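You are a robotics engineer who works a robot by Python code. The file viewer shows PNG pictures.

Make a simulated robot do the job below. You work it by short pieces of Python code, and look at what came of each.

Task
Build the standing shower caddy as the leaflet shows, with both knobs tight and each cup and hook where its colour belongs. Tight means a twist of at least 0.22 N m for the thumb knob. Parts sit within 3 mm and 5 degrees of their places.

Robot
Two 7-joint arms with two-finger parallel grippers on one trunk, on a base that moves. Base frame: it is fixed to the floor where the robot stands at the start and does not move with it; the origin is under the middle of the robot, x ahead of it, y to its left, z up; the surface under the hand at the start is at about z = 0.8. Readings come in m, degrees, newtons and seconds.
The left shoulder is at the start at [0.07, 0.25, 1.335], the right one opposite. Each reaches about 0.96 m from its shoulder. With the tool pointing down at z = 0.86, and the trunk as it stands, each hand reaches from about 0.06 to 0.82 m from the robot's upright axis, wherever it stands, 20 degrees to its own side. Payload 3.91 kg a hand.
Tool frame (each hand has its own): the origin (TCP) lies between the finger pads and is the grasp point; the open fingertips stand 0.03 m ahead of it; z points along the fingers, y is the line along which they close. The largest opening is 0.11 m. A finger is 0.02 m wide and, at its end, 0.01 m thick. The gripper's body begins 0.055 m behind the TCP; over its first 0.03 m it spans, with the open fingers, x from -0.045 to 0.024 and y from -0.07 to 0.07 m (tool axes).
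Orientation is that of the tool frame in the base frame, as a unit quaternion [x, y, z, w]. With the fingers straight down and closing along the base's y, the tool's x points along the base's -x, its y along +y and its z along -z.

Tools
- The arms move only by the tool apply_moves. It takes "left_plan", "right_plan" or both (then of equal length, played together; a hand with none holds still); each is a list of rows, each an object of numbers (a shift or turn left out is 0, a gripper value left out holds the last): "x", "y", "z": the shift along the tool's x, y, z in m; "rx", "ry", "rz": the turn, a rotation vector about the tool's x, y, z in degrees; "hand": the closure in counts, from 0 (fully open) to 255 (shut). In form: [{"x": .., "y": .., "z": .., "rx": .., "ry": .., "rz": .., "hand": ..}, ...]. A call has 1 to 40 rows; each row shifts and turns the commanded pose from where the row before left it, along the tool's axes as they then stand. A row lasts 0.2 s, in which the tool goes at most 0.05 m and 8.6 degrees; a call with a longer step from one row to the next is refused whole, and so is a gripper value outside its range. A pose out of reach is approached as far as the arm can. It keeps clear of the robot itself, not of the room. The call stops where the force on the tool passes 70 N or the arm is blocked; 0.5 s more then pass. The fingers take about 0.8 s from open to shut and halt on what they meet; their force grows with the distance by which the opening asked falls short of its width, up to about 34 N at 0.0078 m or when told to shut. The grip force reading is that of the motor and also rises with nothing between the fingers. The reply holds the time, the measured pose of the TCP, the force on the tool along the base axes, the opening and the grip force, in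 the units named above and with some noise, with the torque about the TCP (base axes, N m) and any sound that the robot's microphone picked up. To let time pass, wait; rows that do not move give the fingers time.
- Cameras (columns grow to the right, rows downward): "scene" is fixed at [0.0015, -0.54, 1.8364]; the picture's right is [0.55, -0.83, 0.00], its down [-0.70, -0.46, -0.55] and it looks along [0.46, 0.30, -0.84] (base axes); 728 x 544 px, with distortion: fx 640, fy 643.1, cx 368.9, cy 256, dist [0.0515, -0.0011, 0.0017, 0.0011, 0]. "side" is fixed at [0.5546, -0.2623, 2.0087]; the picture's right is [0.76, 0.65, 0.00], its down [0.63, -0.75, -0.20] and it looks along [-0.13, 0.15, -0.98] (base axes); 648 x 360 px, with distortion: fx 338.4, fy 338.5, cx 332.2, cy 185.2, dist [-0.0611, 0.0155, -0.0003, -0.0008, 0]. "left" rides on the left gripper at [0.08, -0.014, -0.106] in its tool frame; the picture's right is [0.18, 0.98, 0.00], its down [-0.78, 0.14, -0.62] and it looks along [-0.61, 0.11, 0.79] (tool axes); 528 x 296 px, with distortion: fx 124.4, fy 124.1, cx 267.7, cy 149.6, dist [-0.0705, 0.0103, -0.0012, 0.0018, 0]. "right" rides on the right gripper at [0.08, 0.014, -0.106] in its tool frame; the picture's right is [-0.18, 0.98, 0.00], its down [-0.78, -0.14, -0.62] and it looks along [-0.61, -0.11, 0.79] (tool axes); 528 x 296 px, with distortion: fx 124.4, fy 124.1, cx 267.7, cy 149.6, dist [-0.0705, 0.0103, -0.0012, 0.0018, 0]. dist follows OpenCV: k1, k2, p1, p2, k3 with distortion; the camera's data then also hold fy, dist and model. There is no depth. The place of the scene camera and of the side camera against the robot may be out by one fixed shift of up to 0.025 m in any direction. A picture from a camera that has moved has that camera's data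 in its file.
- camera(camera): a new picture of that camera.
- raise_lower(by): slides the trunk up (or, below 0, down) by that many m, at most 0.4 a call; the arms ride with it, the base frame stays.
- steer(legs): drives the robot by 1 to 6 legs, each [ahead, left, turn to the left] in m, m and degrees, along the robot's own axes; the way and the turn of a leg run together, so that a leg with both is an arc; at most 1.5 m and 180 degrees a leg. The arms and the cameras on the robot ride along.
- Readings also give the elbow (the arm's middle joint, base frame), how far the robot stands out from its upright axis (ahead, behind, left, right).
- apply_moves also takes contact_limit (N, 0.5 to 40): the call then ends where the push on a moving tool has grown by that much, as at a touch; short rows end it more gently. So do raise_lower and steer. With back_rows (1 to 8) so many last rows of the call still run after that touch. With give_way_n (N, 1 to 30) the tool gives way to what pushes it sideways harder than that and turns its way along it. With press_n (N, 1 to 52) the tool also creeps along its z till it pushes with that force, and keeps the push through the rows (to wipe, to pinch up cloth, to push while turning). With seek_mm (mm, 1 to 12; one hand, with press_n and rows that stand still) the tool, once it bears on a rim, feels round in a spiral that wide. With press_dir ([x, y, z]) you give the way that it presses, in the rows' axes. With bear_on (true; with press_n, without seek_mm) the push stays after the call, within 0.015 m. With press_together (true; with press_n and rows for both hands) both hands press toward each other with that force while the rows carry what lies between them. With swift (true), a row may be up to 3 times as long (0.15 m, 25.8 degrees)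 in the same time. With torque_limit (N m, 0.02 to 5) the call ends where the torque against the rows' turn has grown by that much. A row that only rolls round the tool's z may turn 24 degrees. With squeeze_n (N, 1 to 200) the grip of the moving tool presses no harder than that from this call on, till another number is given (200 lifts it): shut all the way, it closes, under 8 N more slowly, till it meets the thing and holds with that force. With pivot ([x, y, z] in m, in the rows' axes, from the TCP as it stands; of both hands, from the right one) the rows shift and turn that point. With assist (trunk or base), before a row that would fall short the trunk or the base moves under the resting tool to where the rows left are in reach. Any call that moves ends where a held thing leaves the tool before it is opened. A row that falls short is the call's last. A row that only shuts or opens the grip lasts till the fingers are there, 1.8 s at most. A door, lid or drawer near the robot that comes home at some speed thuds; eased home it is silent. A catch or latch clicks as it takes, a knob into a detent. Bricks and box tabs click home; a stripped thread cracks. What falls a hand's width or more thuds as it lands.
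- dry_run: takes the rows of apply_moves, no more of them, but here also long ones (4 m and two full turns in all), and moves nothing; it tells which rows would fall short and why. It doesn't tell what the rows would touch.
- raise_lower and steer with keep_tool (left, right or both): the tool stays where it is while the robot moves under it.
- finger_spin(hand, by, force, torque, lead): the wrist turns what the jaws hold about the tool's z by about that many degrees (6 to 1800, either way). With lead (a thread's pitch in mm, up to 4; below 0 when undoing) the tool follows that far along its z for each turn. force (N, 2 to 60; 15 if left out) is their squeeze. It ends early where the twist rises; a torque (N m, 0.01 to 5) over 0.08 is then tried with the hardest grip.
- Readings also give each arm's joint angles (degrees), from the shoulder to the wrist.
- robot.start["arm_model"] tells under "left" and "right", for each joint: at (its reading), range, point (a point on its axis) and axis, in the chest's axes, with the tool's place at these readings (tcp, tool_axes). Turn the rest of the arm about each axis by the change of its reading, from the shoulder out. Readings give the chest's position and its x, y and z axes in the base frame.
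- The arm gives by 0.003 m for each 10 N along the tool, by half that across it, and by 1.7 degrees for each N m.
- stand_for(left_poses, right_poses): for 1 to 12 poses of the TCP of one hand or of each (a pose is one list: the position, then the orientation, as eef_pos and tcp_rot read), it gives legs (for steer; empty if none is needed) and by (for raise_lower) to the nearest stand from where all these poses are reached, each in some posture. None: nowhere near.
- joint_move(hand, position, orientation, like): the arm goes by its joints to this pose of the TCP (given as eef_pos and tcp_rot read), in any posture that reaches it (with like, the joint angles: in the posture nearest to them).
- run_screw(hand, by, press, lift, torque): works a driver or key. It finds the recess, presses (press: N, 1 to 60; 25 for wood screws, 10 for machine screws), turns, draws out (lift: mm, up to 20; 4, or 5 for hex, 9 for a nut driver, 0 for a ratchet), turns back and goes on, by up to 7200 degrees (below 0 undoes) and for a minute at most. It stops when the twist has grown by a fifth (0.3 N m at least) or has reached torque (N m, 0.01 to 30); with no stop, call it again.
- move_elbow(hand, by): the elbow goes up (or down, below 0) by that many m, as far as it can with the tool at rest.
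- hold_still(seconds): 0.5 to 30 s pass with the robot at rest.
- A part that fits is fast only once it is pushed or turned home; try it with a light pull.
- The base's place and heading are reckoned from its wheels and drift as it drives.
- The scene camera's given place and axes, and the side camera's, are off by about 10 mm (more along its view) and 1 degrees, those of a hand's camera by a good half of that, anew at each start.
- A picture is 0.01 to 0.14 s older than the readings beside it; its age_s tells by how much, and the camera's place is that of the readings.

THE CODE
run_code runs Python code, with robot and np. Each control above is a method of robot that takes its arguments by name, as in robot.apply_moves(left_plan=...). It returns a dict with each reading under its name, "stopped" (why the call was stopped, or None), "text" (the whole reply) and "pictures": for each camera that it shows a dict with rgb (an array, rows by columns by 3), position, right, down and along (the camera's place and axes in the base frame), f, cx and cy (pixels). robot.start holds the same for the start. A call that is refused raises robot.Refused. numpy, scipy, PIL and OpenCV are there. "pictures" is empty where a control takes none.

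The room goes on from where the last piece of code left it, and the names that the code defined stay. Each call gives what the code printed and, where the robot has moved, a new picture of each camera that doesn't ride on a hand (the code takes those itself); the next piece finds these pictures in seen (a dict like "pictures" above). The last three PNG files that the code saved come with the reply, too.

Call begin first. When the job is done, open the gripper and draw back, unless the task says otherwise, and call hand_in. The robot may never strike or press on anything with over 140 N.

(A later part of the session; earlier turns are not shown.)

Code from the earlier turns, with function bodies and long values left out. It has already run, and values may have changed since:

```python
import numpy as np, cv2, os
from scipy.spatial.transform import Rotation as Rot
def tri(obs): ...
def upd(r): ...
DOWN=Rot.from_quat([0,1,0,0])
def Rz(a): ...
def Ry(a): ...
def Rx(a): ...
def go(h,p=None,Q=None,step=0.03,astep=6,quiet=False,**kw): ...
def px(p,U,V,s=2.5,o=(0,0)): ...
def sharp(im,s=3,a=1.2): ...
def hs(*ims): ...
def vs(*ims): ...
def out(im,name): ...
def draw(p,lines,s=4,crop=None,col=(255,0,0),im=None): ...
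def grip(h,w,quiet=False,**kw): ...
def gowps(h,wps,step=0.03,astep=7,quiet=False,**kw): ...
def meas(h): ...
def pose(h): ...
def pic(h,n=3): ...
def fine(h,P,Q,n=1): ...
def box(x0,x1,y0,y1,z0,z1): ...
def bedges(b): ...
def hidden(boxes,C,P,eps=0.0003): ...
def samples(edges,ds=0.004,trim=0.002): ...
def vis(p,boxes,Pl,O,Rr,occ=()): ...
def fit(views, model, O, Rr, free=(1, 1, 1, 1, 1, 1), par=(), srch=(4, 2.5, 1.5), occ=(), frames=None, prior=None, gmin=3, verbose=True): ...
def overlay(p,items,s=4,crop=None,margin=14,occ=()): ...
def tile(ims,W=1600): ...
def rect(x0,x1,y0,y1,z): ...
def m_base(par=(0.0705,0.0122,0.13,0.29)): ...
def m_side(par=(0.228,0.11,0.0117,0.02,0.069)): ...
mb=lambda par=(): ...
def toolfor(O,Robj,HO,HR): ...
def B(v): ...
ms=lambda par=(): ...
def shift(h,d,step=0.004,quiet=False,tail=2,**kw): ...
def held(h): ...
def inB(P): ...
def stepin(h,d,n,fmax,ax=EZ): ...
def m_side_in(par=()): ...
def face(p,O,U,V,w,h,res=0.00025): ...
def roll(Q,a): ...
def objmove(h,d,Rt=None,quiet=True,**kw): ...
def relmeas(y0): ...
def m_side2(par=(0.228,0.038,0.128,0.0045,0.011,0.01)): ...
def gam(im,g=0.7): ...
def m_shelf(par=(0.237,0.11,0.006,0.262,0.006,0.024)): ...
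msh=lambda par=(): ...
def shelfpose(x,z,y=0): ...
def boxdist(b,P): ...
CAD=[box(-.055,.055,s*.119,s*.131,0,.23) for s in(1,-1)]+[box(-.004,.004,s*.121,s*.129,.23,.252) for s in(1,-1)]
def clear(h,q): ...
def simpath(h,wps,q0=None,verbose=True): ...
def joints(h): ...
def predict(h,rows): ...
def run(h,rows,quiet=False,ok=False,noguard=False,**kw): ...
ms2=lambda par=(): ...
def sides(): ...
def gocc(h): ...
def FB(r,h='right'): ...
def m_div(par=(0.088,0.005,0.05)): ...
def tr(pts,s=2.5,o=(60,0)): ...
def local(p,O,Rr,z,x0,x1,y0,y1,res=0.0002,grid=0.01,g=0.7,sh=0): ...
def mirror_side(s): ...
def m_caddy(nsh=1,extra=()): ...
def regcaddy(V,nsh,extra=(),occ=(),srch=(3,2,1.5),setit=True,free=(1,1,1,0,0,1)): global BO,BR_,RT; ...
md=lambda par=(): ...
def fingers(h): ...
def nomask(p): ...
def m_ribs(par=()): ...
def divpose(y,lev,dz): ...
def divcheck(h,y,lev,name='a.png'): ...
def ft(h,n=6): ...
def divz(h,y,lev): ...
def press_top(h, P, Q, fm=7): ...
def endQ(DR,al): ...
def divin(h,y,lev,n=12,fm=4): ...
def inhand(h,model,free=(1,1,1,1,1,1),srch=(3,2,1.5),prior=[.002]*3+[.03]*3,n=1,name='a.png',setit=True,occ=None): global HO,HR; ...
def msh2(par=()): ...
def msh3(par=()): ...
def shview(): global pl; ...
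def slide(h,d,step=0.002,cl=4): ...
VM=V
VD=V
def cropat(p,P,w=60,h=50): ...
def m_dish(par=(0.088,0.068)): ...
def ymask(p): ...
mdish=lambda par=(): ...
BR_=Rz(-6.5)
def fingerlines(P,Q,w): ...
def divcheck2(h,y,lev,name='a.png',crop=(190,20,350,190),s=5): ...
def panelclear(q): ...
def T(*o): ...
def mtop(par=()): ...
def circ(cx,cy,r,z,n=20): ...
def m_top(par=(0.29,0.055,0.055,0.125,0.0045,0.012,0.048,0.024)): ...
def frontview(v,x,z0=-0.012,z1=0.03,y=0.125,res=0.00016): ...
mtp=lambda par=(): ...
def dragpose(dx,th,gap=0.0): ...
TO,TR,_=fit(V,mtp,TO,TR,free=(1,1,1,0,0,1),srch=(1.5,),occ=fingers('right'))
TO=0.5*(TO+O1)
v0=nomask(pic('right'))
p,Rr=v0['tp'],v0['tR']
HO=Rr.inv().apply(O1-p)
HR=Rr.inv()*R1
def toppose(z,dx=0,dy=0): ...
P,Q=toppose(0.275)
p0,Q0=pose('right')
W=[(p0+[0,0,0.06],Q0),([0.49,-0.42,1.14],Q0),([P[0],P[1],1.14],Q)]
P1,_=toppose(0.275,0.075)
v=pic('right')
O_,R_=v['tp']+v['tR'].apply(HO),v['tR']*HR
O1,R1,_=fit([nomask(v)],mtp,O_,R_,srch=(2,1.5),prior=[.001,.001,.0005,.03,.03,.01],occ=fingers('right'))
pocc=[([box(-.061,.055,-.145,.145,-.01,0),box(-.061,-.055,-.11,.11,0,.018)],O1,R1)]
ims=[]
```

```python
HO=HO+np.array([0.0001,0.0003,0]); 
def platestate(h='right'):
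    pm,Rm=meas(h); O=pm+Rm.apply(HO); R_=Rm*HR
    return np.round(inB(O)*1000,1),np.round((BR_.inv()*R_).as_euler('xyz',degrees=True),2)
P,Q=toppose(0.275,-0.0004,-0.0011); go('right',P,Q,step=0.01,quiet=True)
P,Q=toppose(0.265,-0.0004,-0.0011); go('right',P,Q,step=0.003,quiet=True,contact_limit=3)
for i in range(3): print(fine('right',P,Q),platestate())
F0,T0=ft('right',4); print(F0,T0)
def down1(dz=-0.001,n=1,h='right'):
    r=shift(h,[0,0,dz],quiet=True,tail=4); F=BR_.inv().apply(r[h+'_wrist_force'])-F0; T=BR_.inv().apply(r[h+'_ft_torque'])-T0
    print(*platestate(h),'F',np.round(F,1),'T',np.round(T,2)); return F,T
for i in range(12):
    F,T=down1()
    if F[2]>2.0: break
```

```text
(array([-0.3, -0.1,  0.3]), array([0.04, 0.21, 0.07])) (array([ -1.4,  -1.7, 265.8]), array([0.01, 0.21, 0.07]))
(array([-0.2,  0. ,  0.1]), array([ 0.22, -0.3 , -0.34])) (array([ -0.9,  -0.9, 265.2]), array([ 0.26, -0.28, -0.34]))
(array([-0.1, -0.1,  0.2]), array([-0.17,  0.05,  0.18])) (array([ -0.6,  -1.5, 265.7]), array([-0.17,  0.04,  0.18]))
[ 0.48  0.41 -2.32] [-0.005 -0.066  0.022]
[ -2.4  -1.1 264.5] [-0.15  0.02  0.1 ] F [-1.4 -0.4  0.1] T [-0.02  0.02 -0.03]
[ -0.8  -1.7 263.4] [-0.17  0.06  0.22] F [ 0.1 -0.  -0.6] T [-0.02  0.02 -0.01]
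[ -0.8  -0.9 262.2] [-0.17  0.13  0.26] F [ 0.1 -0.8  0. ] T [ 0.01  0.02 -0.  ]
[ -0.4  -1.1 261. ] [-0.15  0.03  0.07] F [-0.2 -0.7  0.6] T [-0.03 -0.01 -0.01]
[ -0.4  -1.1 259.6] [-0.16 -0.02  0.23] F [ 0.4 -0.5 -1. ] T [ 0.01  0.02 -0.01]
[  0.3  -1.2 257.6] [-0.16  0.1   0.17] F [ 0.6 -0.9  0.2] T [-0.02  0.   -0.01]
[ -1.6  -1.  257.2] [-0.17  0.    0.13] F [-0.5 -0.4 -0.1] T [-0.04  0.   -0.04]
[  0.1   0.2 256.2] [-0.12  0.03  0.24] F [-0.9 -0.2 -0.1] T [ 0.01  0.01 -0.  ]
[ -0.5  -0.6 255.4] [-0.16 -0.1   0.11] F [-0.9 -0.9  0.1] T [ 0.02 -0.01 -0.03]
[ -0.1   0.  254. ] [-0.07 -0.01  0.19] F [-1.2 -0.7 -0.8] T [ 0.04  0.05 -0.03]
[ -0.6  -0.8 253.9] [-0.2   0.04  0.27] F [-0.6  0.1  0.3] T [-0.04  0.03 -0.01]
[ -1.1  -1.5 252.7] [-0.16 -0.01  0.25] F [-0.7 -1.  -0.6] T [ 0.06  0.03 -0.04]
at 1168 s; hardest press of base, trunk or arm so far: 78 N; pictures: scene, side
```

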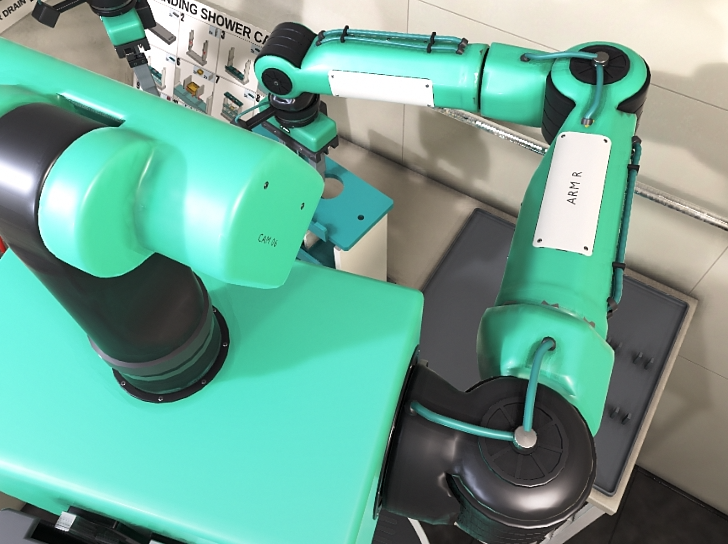

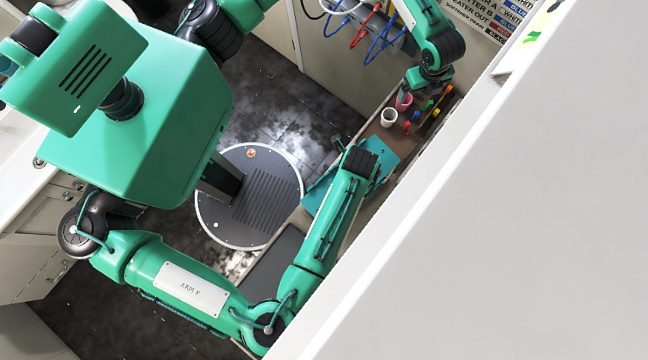

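```python
for i in range(18):
    F,T=down1()
    if F[2]>4.0: break
v=pic('right'); out(gam(draw(v,[],4,(100,20,450,190)),0.9),'b.png')
```

```text
[ -0.8  -0.8 252.5] [-0.08  0.07  0.24] F [-0.3  0.6 -0.4] T [-0.01  0.   -0.01]
[ -0.   -1.3 251.3] [-0.17 -0.01  0.2 ] F [-0.2  0.  -0.7] T [-0.03 -0.01 -0.03]
[ -0.5  -0.5 250.4] [-0.22 -0.04  0.19] F [-0.2  0.  -0.5] T [-0.02 -0.01 -0.01]
[ -0.3  -0.7 249. ] [-0.1   0.08  0.27] F [-1.1 -0.9  0.4] T [ 0.   -0.01 -0.05]
[  0.2  -0.5 247.4] [-0.11 -0.04  0.15] F [-0.8 -0.3 -0.2] T [-0.01  0.01 -0.02]
[ -0.1  -0.6 247.2] [-0.2   0.05  0.16] F [-0.4 -1.  -0.5] T [ 0.01  0.01 -0.03]
[ -0.7  -1.9 245.6] [-0.15  0.1   0.07] F [-0.9  0.5 -1. ] T [ 0.03  0.03 -0.02]
[  0.6  -0.2 245.4] [-0.18  0.14  0.01] F [-0.4 -0.4  0.7] T [ 0.01  0.03 -0.08]
[  0.3  -1.6 245. ] [-0.1   0.07  0.04] F [-1.6 -0.2 -0.1] T [ 0.02  0.05 -0.05]
[ -0.9  -0.8 243. ] [-0.16  0.1   0.22] F [-1.3 -0.5 -0.2] T [-0.01  0.03 -0.  ]
[ -0.7  -0.8 242. ] [-0.2   0.04  0.1 ] F [-1.1  0.2  0.1] T [-0.03  0.04 -0.01]
[ -0.4  -1.3 240.3] [-0.19  0.06  0.21] F [-0.8 -0.1 -0.2] T [-0.02 -0.02  0.01]
[ -0.5  -0.7 240.6] [-0.16  0.08  0.16] F [-1.1 -0.7 -0.4] T [ 0.02  0.02 -0.01]
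[ -0.2  -0.9 239.1] [-0.02 -0.14  0.26] F [-0.6 -0.3  1.8] T [ 0.1  -0.07  0.01]
[ -0.6  -0.8 238.6] [-0.01 -0.14  0.26] F [-0.8  1.   3.9] T [ 0.08 -0.07 -0.  ]
[ -0.7  -1.  238.6] [-0.01 -0.14  0.26] F [-0.1  0.7  6.9] T [ 0.06 -0.03 -0.  ]
at 1186 s; hardest press of base, trunk or arm so far: 78 N; pictures: scene, side, b.png
```

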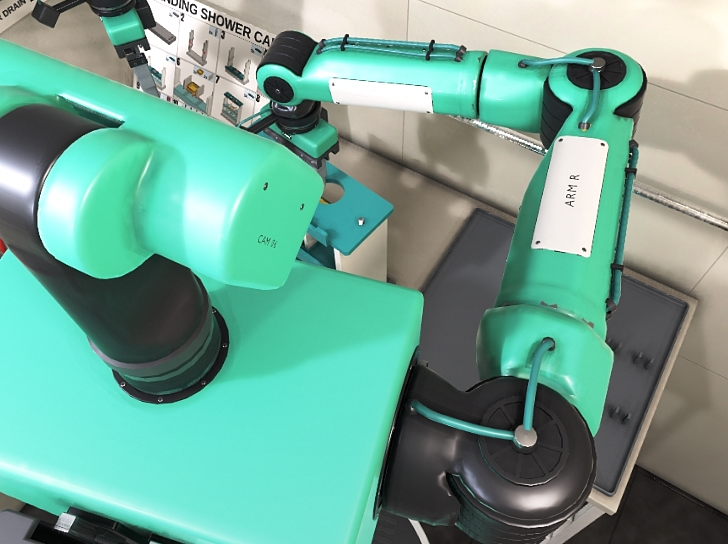

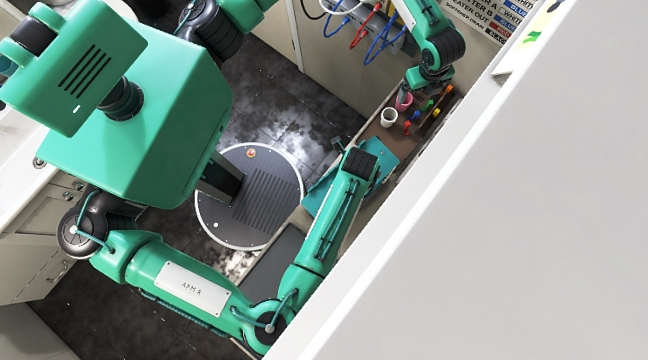

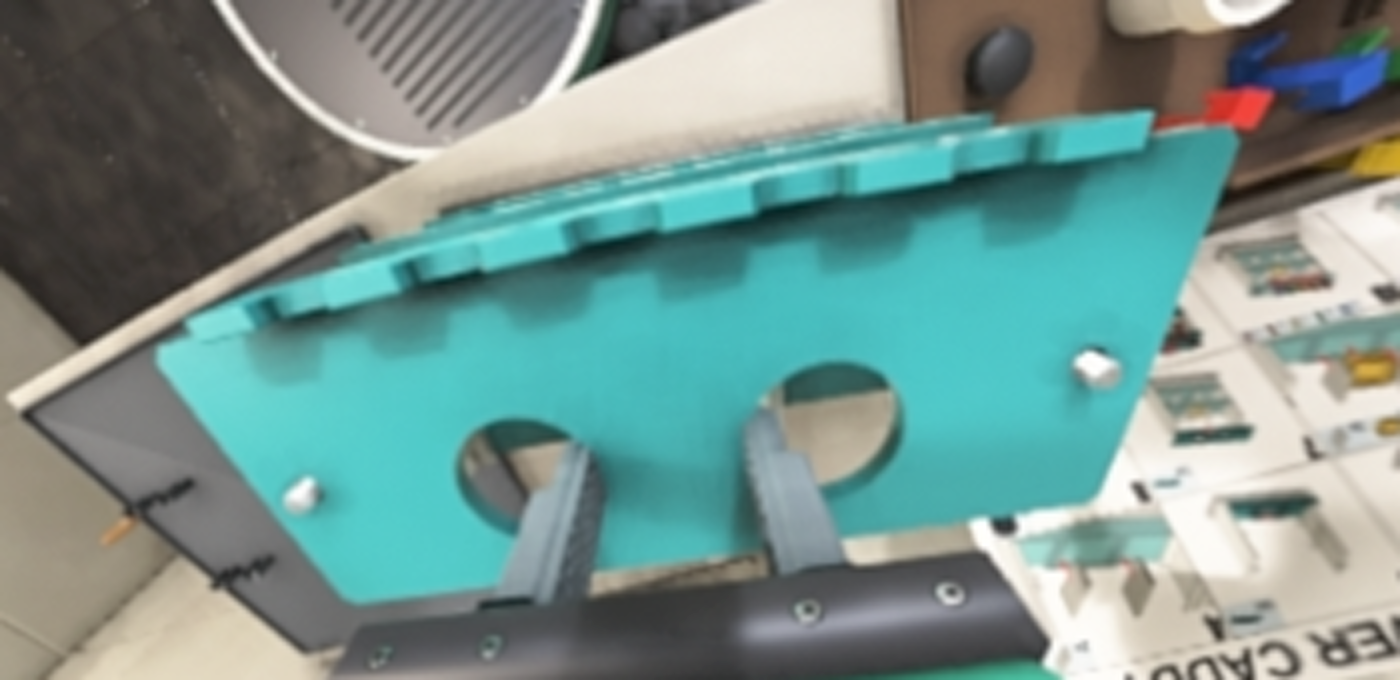

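```python
shift('right',[0,0,0.0012],quiet=True)
grip('right',0.064)
shift('right',[0,0,0.035],step=0.004,quiet=True)
V=[nomask(pic('right'))]
go('right',B([0.06,0,0.31]),BR_*DOWN,step=0.015,quiet=True); V.append(nomask(pic('right')))
go('right',B([0.0,-0.06,0.31]),BR_*Rz(90)*DOWN,step=0.015,quiet=True); V.append(nomask(pic('right')))
PO,PR,_=fit(V,mtp,B([0,0,0.239]),BR_,srch=(2,1.5),prior=[.003]*3+[.01]*3)
print(np.round(inB(PO)*1000,1),(BR_.inv()*PR).as_euler('xyz',degrees=True))
out(tile([gam(overlay(v,[(mtp(),PO,PR)],4),0.9) for v in V]),'a.png')
VTP=V
go('right',[0.48,-0.42,1.14],Rz(45)*DOWN,step=0.03,quiet=True); joints('right')
```

```text
right t 1187.6 p [ 0.4615 -0.0789  1.0852] z [-0.008  0.004 -1.   ] x [-0.994  0.112  0.008] F [0.2, -0.7, -0.5] T [-0.01, -0.02, -0.01] w 0.0641 g 0.1 stop: None
fit n 461 rms 0.34 O [ 0.4495 -0.0773  1.0648] dO [-0.7 -1.1  1.5] dR [0.27 0.12 0.29] par [] sd [0.1 0.1 0.1 0.8 2.3 0.5]
[ -0.6  -1.2 240.5] [0.2592 0.1449 0.29  ]
right [94.8, 58.4, -96.2, 133.2, 90.1, -86.4, 47.2] elbow [0.4708, -0.7907, 1.3514] clear (np.float64(0.231), np.float64(0.221))
at 1199 s; hardest press of base, trunk or arm so far: 78 N; pictures: scene, side, a.png
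```

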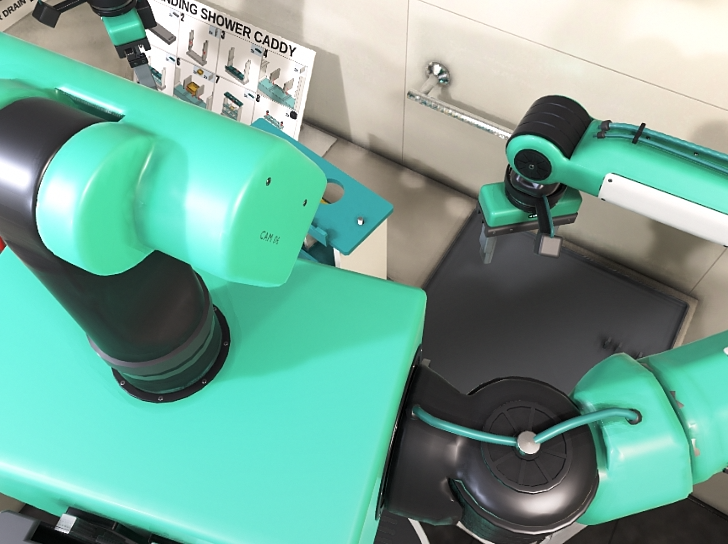

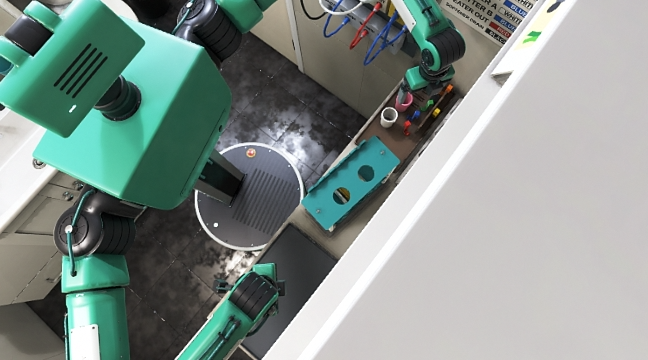

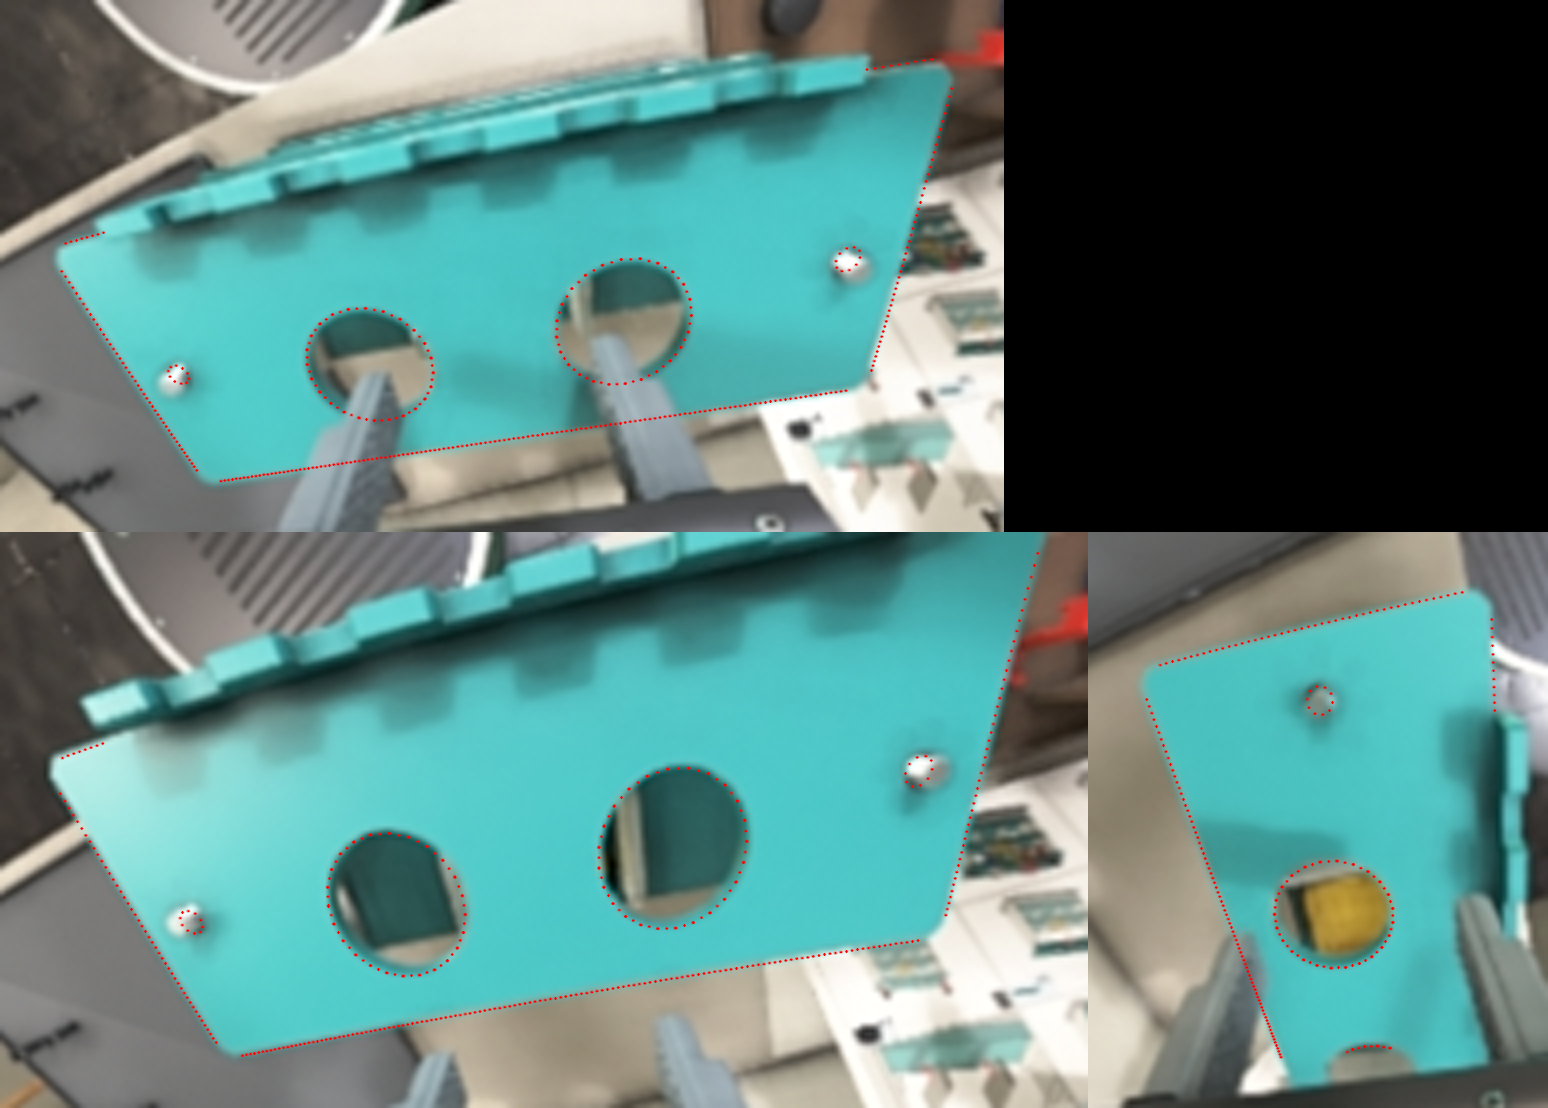

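```python
CAD.append(box(-.061,.055,-.145,.145,0.23,0.26)) if isinstance(CAD,list) else print(type(CAD))
print(CAD)
KO=np.array([0.40,0.14,0.82])
VK=[]
grip('left',0.08,quiet=True)
Wk=[([0.47,0.165,0.93],Rz(-10)*DOWN),([0.42,0.165,0.90],Rz(-90)*DOWN),([0.43,0.175,0.88],Rz(-150)*Ry(-25)*DOWN)]
simpath('left',[([0.46,0.19,1.0],Rz(-20)*DOWN)]+Wk)
```

```text
[array([[-0.055,  0.119,  0.   ],
       [ 0.055,  0.131,  0.23 ]]), array([[-0.055, -0.131,  0.   ],
       [ 0.055, -0.119,  0.23 ]]), array([[-0.004,  0.121,  0.23 ],
       [ 0.004,  0.129,  0.252]]), array([[-0.004, -0.129,  0.23 ],
       [ 0.004, -0.121,  0.252]]), array([[-0.061, -0.145,  0.23 ],
       [ 0.055,  0.145,  0.26 ]])]
[  96.   54. -121.   96.   91.  -64.    4.] elbow [0.15 0.31 1.35] wrist [0.46 0.19 1.19] m 26 e 0.0 clear 0.073 None
[  89.   48. -122.   92.   88.  -57.   17.] elbow [0.18 0.29 1.32] wrist [0.47 0.16 1.12] m 25 e 0.0 clear 0.047 None
[  88.   52. -127.   98.   83.  -52.  -59.] elbow [0.16 0.3  1.32] wrist [0.42 0.16 1.09] m 20 e 0.0 clear 0.036 None
[  80.   43. -120.   75.  111.  -72. -144.] elbow [0.21 0.27 1.27] wrist [0.5  0.22 1.05] m 21 e 0.0 clear 0.046 None
at 1200 s; hardest press of base, trunk or arm so far: 78 N; pictures: scene, side
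```

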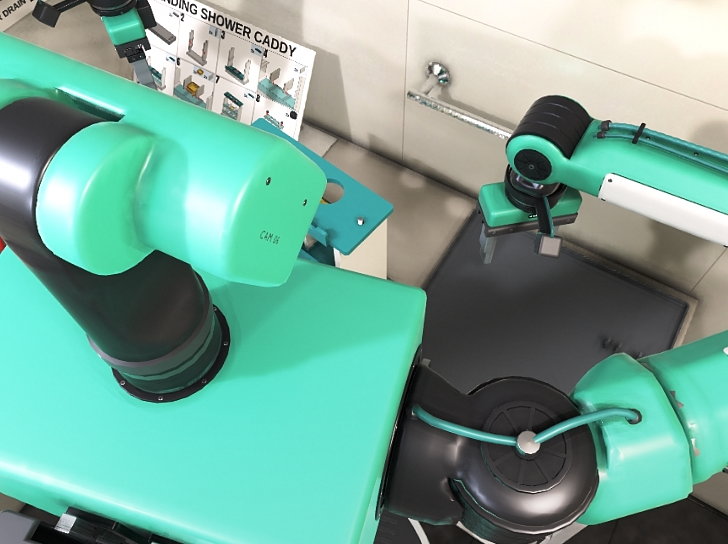

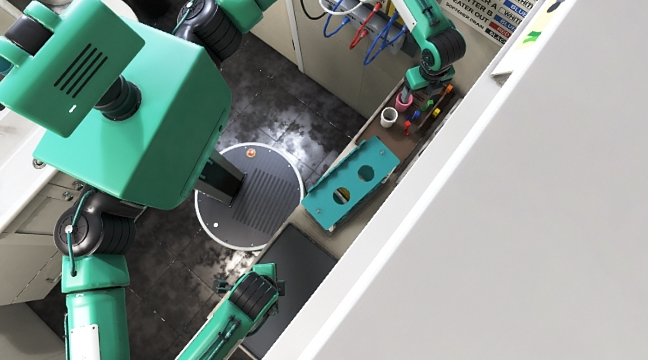

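```python
go('left',[0.46,0.19,1.0],Rz(-20)*DOWN,step=0.025,quiet=True)
VK=[]
for P,Q in [([0.47,0.17,0.93],Rz(-30)*DOWN),([0.42,0.17,0.925],Rz(-90)*DOWN),([0.42,0.155,0.885],Rx(-15)*Rz(-90)*DOWN)]:
    go('left',P,Q,step=0.012,quiet=True); VK.append(nomask(pic('left')))
VK+= [VD[2],VD[3]]
out(tile([sharp(gam(draw(v,[],12,cropat(v,KO,22,22)),0.55),10,1.0) for v in VK]),'a.png')
```

```text
at 1209 s; hardest press of base, trunk or arm so far: 78 N; pictures: scene, side, a.png
```

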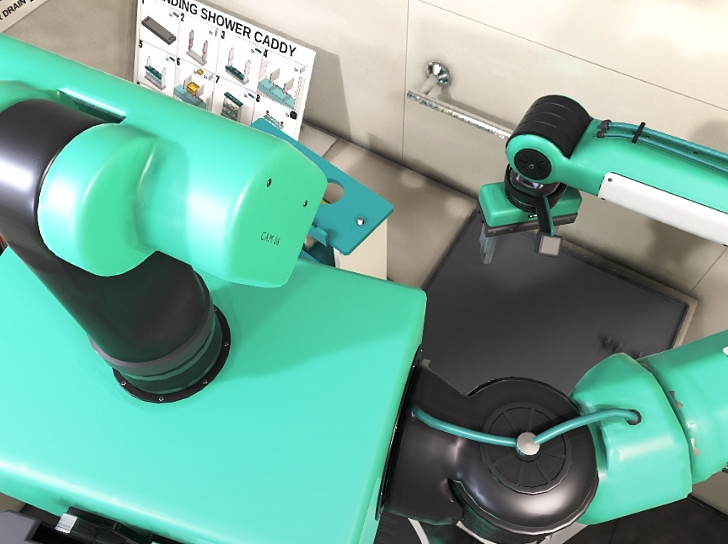

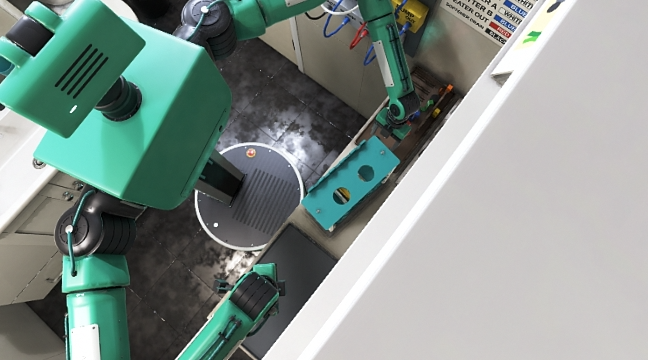

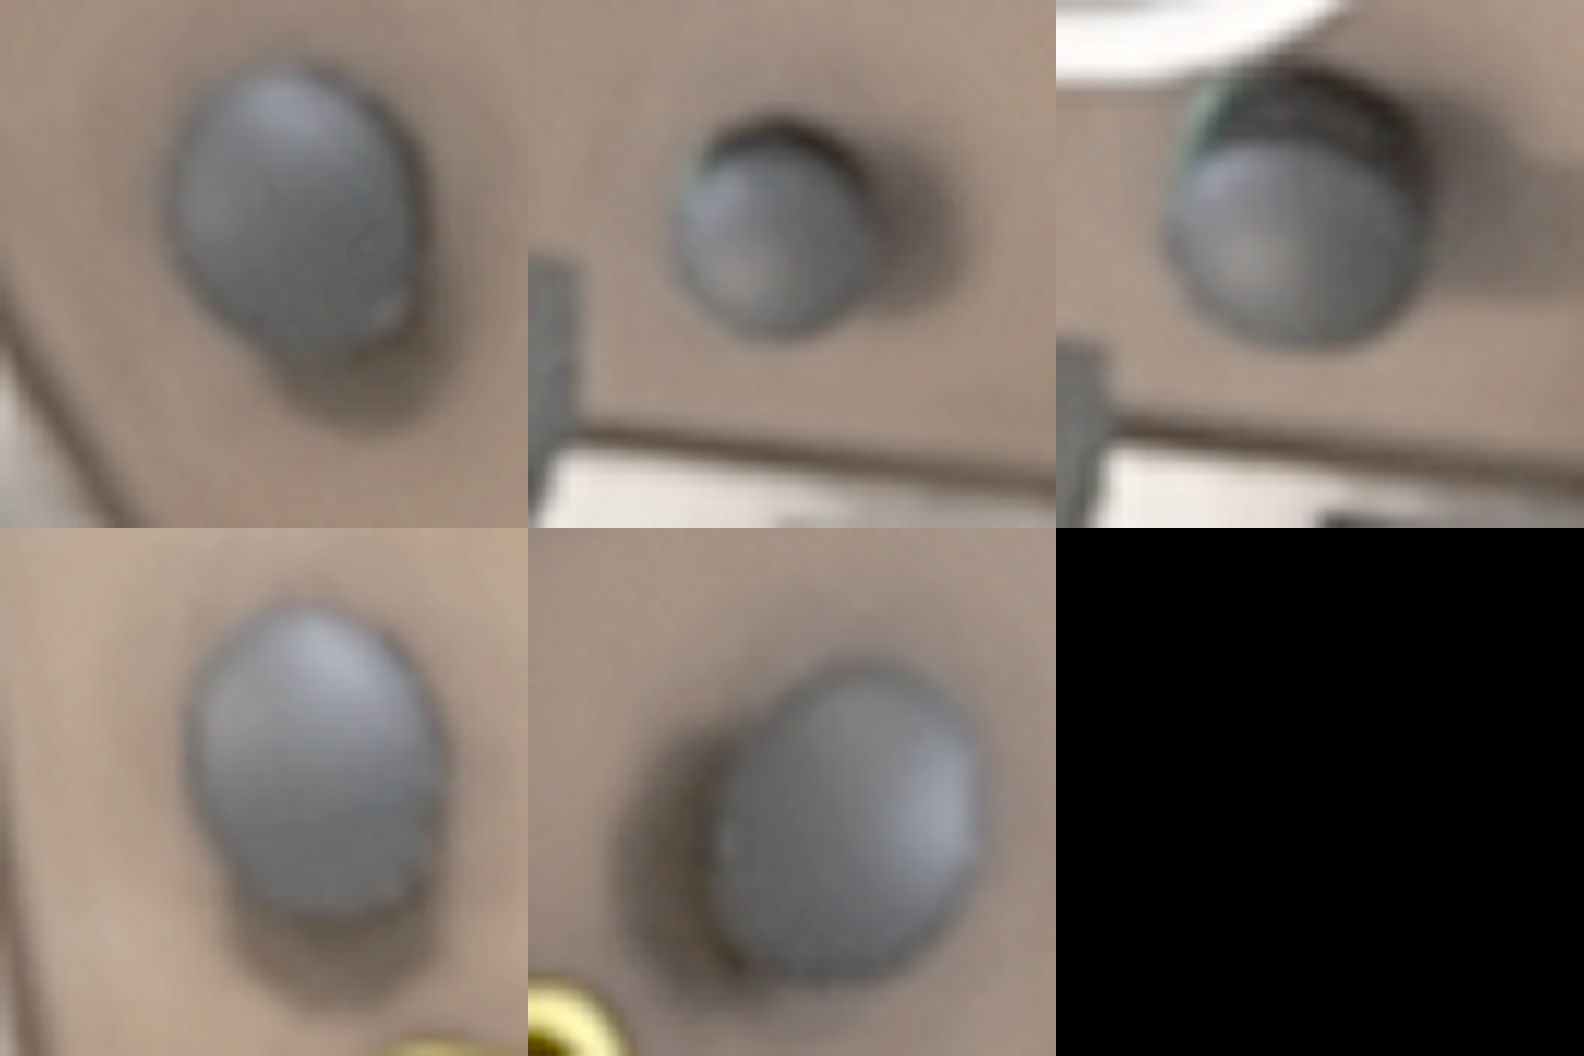

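```python
def m_knob(par=(0.015,)): return [],circ(0,0,par[0],0,24)
def m_knob(par=(0.015,)): return [box(-.001,.001,-.001,.001,-.02,-.01)],circ(0,0,par[0],0,24)
KO,_,kpar=fit(VK,m_knob,[0.40,0.141,0.828],Rot.identity(),free=(1,1,1,0,0,0),par=(0.015,),srch=(3,2,1.5))
def ring(c,r,z): 
    a=np.linspace(0,2*np.pi,25); return np.stack([c[0]+r*np.cos(a),c[1]+r*np.sin(a),np.full(25,z)],1)
out(tile([draw(v,[ring(KO,kpar[0],KO[2]),ring(KO,kpar[0],0.8065)],12,cropat(v,KO,22,22),im=sharp(gam(draw(v,[],12,cropat(v,KO,22,22)),0.55),10,1.0)) for v in VK]),'a.png')
```

```text
fit n 73 rms 0.31 O [0.4002 0.142  0.8212] dO [ 0.2  1.  -6.8] dR [0. 0. 0.] par [0.0156] sd [0.2 0.3 0.7 0.  0.  0.  0.1]
at 1209 s; hardest press of base, trunk or arm so far: 78 N; pictures: a.png
```

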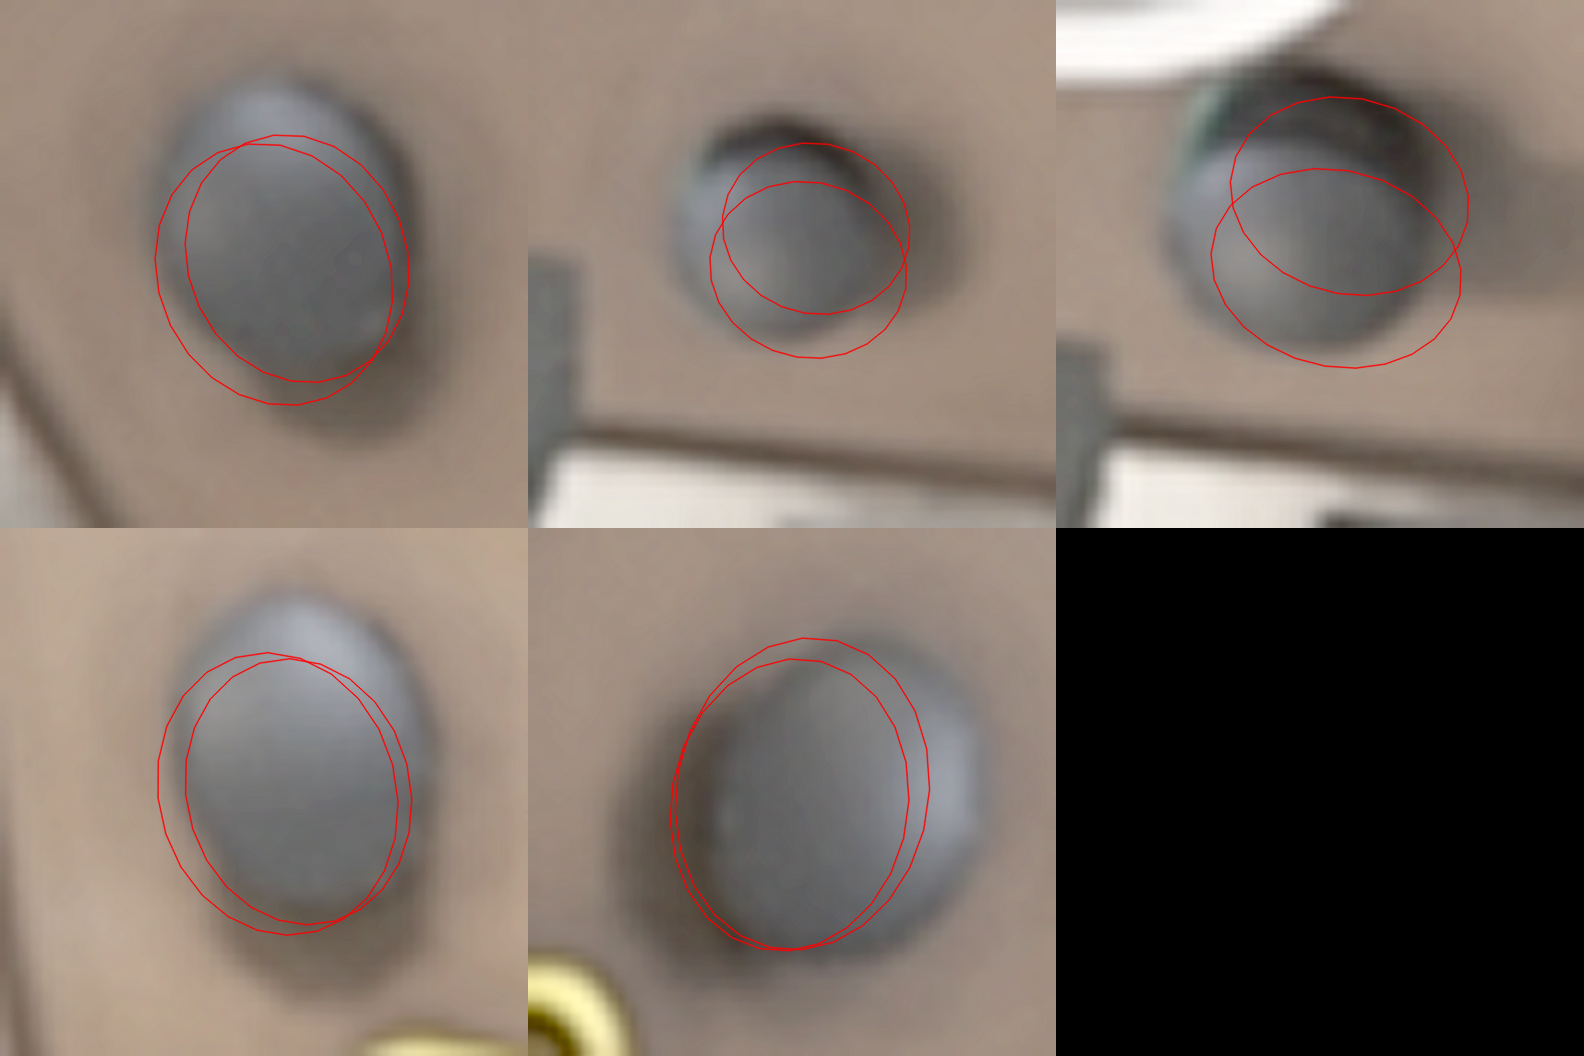

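```python
obs=[]
for v,(U,V_) in zip(VK,[(283,222),(244,243),(241,245),(302,222),(322,267)]):
    c=cropat(v,KO,22,22); obs.append(px(v,U,V_,12,c[:2]))
X,e=tri(obs); print(X,e)
KO,_,kpar=fit(VK,m_knob,X,Rot.identity(),free=(1,1,1,0,0,0),par=(0.016,),srch=(1.2,1.0))
out(tile([draw(v,[ring(KO,kpar[0],KO[2]),ring(KO,kpar[0],0.8065)],12,cropat(v,KO,22,22),im=sharp(gam(draw(v,[],12,cropat(v,KO,22,22)),0.55),10,1.0)) for v in VK]),'a.png')
```

```text
[0.3946 0.1447 0.8192] [[-0.6, 0.2], [0.3, 0.2], [-0.2, -0.5], [-0.4, -0.2], [-0.0, 1.1]]
fit n 97 rms 0.18 O [0.395  0.1442 0.8221] dO [ 0.5 -0.5  2.8] dR [0. 0. 0.] par [0.0162] sd [0.1 0.2 0.3 0.  0.  0.  0.1]
at 1209 s; hardest press of base, trunk or arm so far: 78 N; pictures: a.png
```

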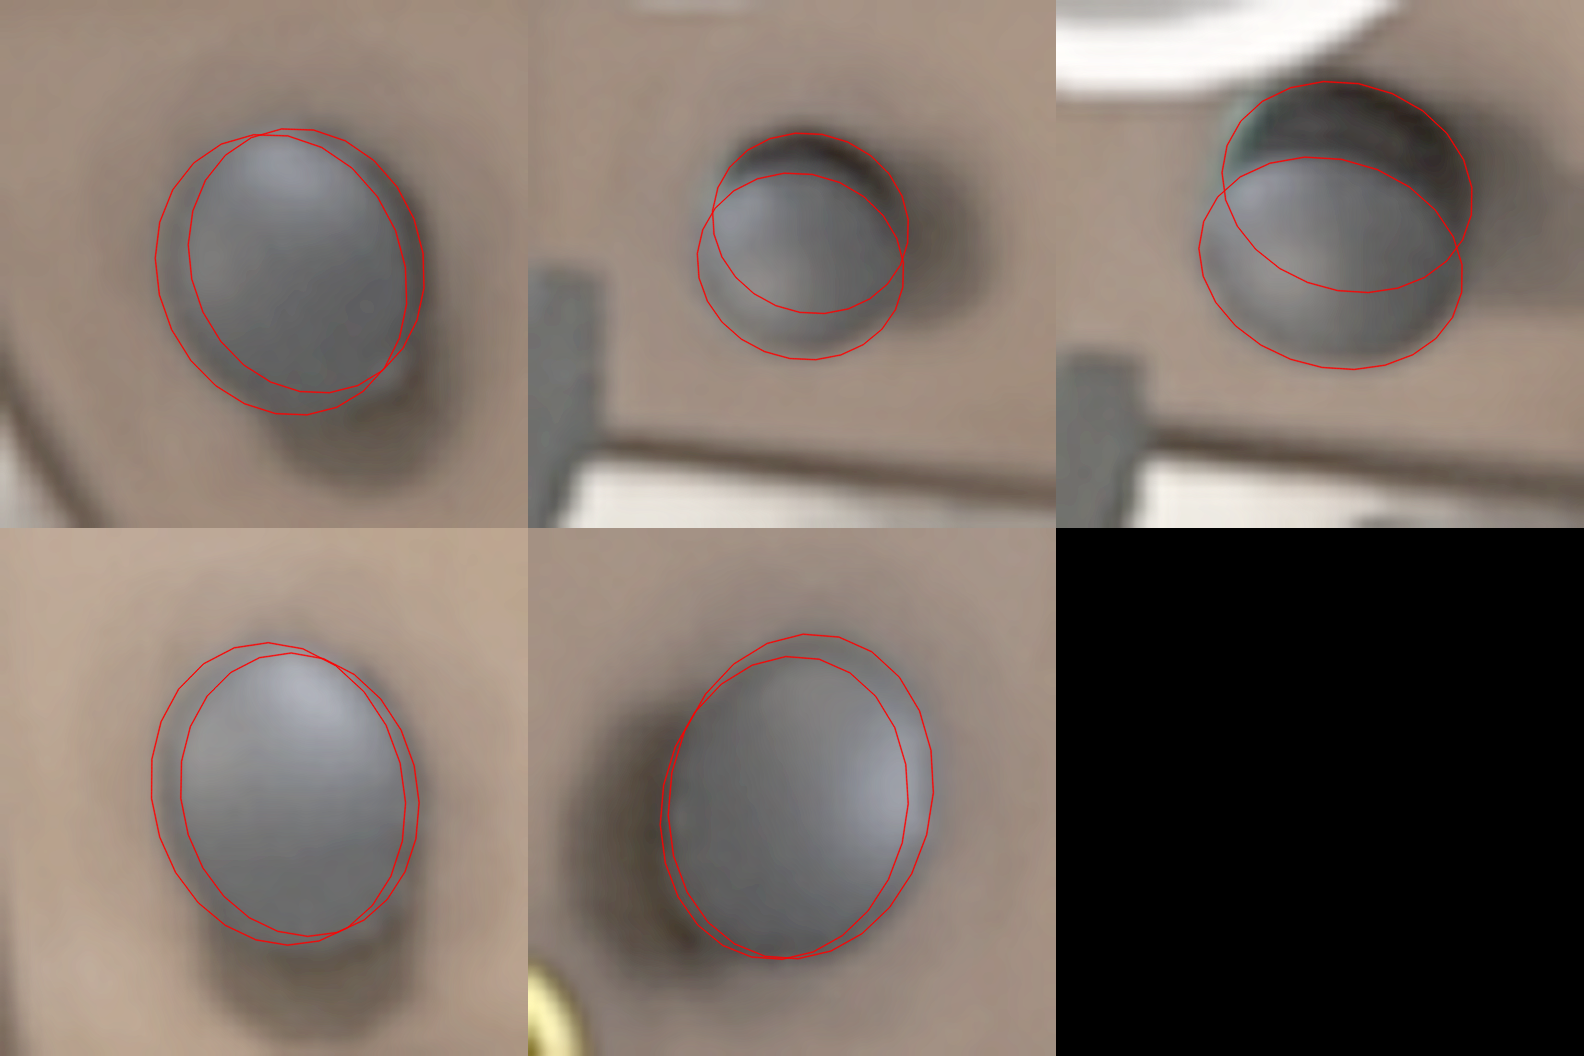

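```python
mk=lambda par=():m_knob((0.0162,))
Qg=Rz(-90)*DOWN; Pg=np.array([KO[0],KO[1],0.8395])
grip('left',0.044,quiet=True,squeeze_n=15)
simpath('left',[(Pg+[0,0,0.03],Qg),(Pg,Qg)])
r=go('left',Pg+[0,0,0.025],Qg,step=0.004,astep=2,contact_limit=3); print(fine('left',Pg+[0,0,0.025],Qg))
v=nomask(pic('left'))
O1,_,_=fit([v],mk,KO,Rot.identity(),free=(1,1,0,0,0,0),srch=(1.5,1.0),occ=fingers('left'))
out(draw(v,[ring(O1,0.0162,O1[2]),ring(O1,0.0162,0.8065)],12,cropat(v,KO,45,30),im=sharp(gam(draw(v,[],12,cropat(v,KO,45,30)),0.55),10,1.0)),'a.png')
```

```text
[  83.   53. -124.  101.   76.  -52.  -53.] elbow [0.15 0.3  1.29] wrist [0.4  0.14 1.06] m 23 e 0.0 clear 0.015 None
[  80.   51. -124.   97.   75.  -49.  -53.] elbow [0.16 0.3  1.27] wrist [0.4  0.14 1.03] m 23 e 0.0 clear 0.015 None
left t 1214.0 p [0.3946 0.1455 0.8652] z [ 0.003 -0.    -1.   ] x [0.004 1.    0.   ] F [-0.4, -0.6, -0.5] T [0.02, 0.01, 0.04] w 0.0435 g 0.1 stop: None
(array([-0.2,  0.5,  0.1]), array([ 0.1 ,  0.15, -0.03]))
fit n 24 rms 0.12 O [0.3949 0.1435 0.8221] dO [-0.1 -0.7  0. ] dR [0. 0. 0.] par [] sd [0.2 0.2 0.  0.  0.  0. ]
at 1215 s; hardest press of base, trunk or arm so far: 78 N; pictures: scene, side, a.png
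```

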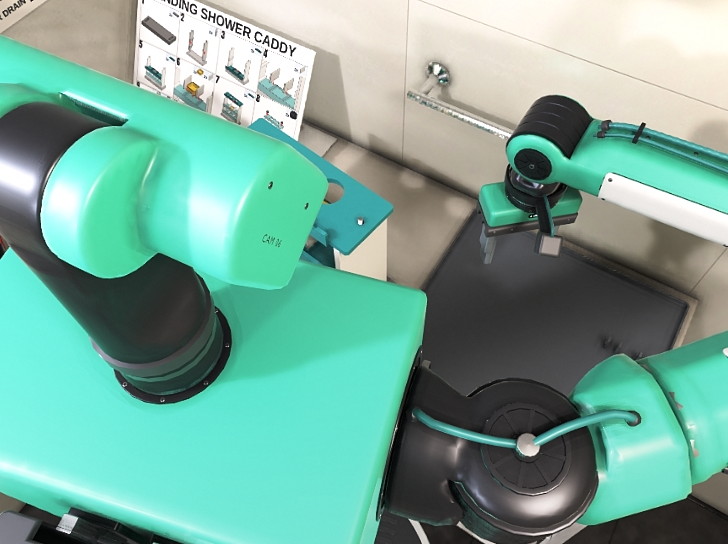

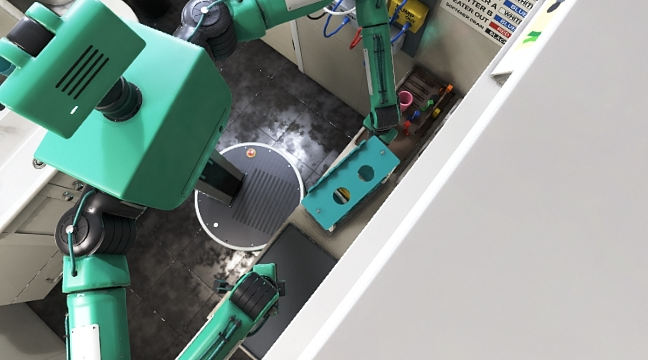

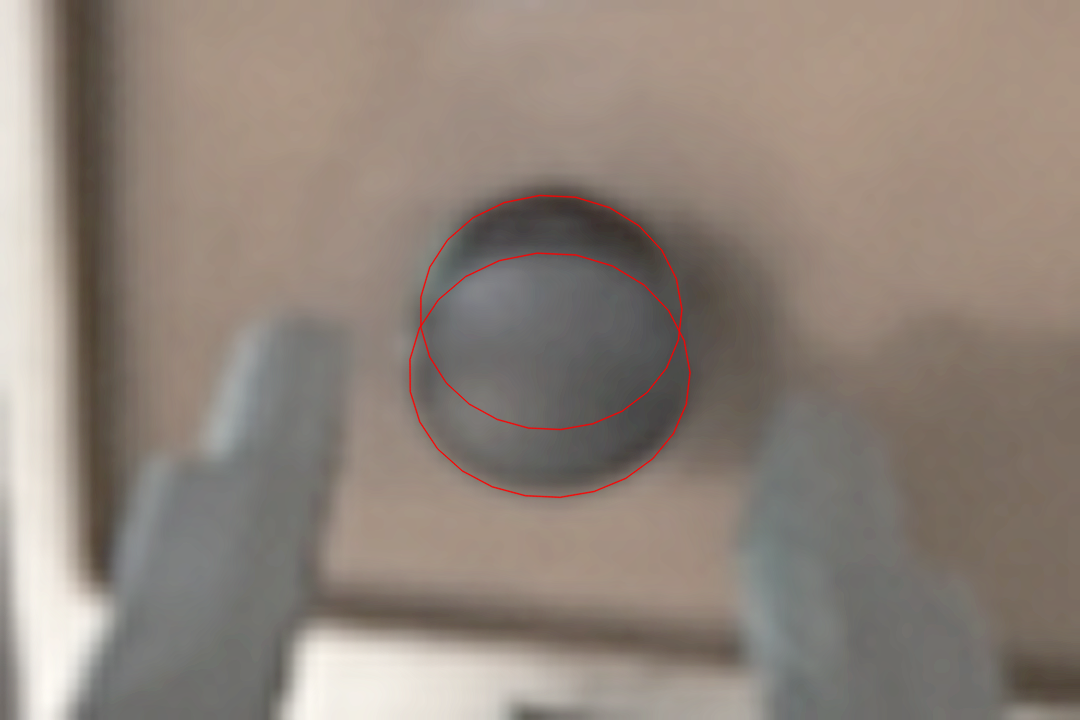

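```python
KO=np.array([0.395,0.1440,0.8221]); Pg=np.array([KO[0],KO[1],0.8392])
r=go('left',Pg,Qg,step=0.003,contact_limit=3,quiet=True); print(fine('left',Pg,Qg))
r=grip('left',0.0,squeeze_n=20)
p,Rr=pose('left'); HO=Rr.inv().apply(KO-p); HR=Rr.inv(); print(HO)
shift('left',[0,0,0.012],step=0.003,quiet=True)
shift('left',[0,0.03,0.03],step=0.006)
gowps('left',[([0.42,0.19,0.98],Qg),([0.44,0.18,1.15],Rz(-30)*DOWN)],step=0.02,quiet=True)
Qs=BR_*Rz(0)*DOWN
go('left',B([0.05,0.1245,0.31]),Qs,step=0.015,quiet=True); v1=nomask(pic('left'))
go('left',B([0.0,0.1245,0.30]),Qs,step=0.015,quiet=True); v2=nomask(pic('left')); joints('left')
out(hs(*[gam(draw(v,[],6,(200,40,330,190)),0.8) for v in (v1,v2)]),'a.png')
```

```text
(array([-0. , -0.4, -0.3]), array([0.19, 0.14, 0.05]))
left t 1219.0 p [0.3945 0.1433 0.8388] z [ 0.007 -0.004 -1.   ] x [ 0.     1.    -0.004] F [0.7, 0.1, -0.1] T [-0.02, -0.01, -0.03] w 0.0328 g 18.5 stop: None
[ 0.0004 -0.      0.0166]
left t 1222.5 p [0.396  0.1739 0.8807] z [ 0.007 -0.004 -1.   ] x [ 0.     1.    -0.004] F [-0.2, -0.6, -0.1] T [0.01, 0.0, 0.01] w 0.0328 g 19.0 stop: None
left [104.4, 47.0, -110.8, 111.1, 95.5, -77.2, 37.7] elbow [0.1871, 0.2854, 1.3978] clear (np.float64(0.104), None)
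at 1231 s; hardest press of base, trunk or arm so far: 78 N; pictures: scene, side, a.png
```

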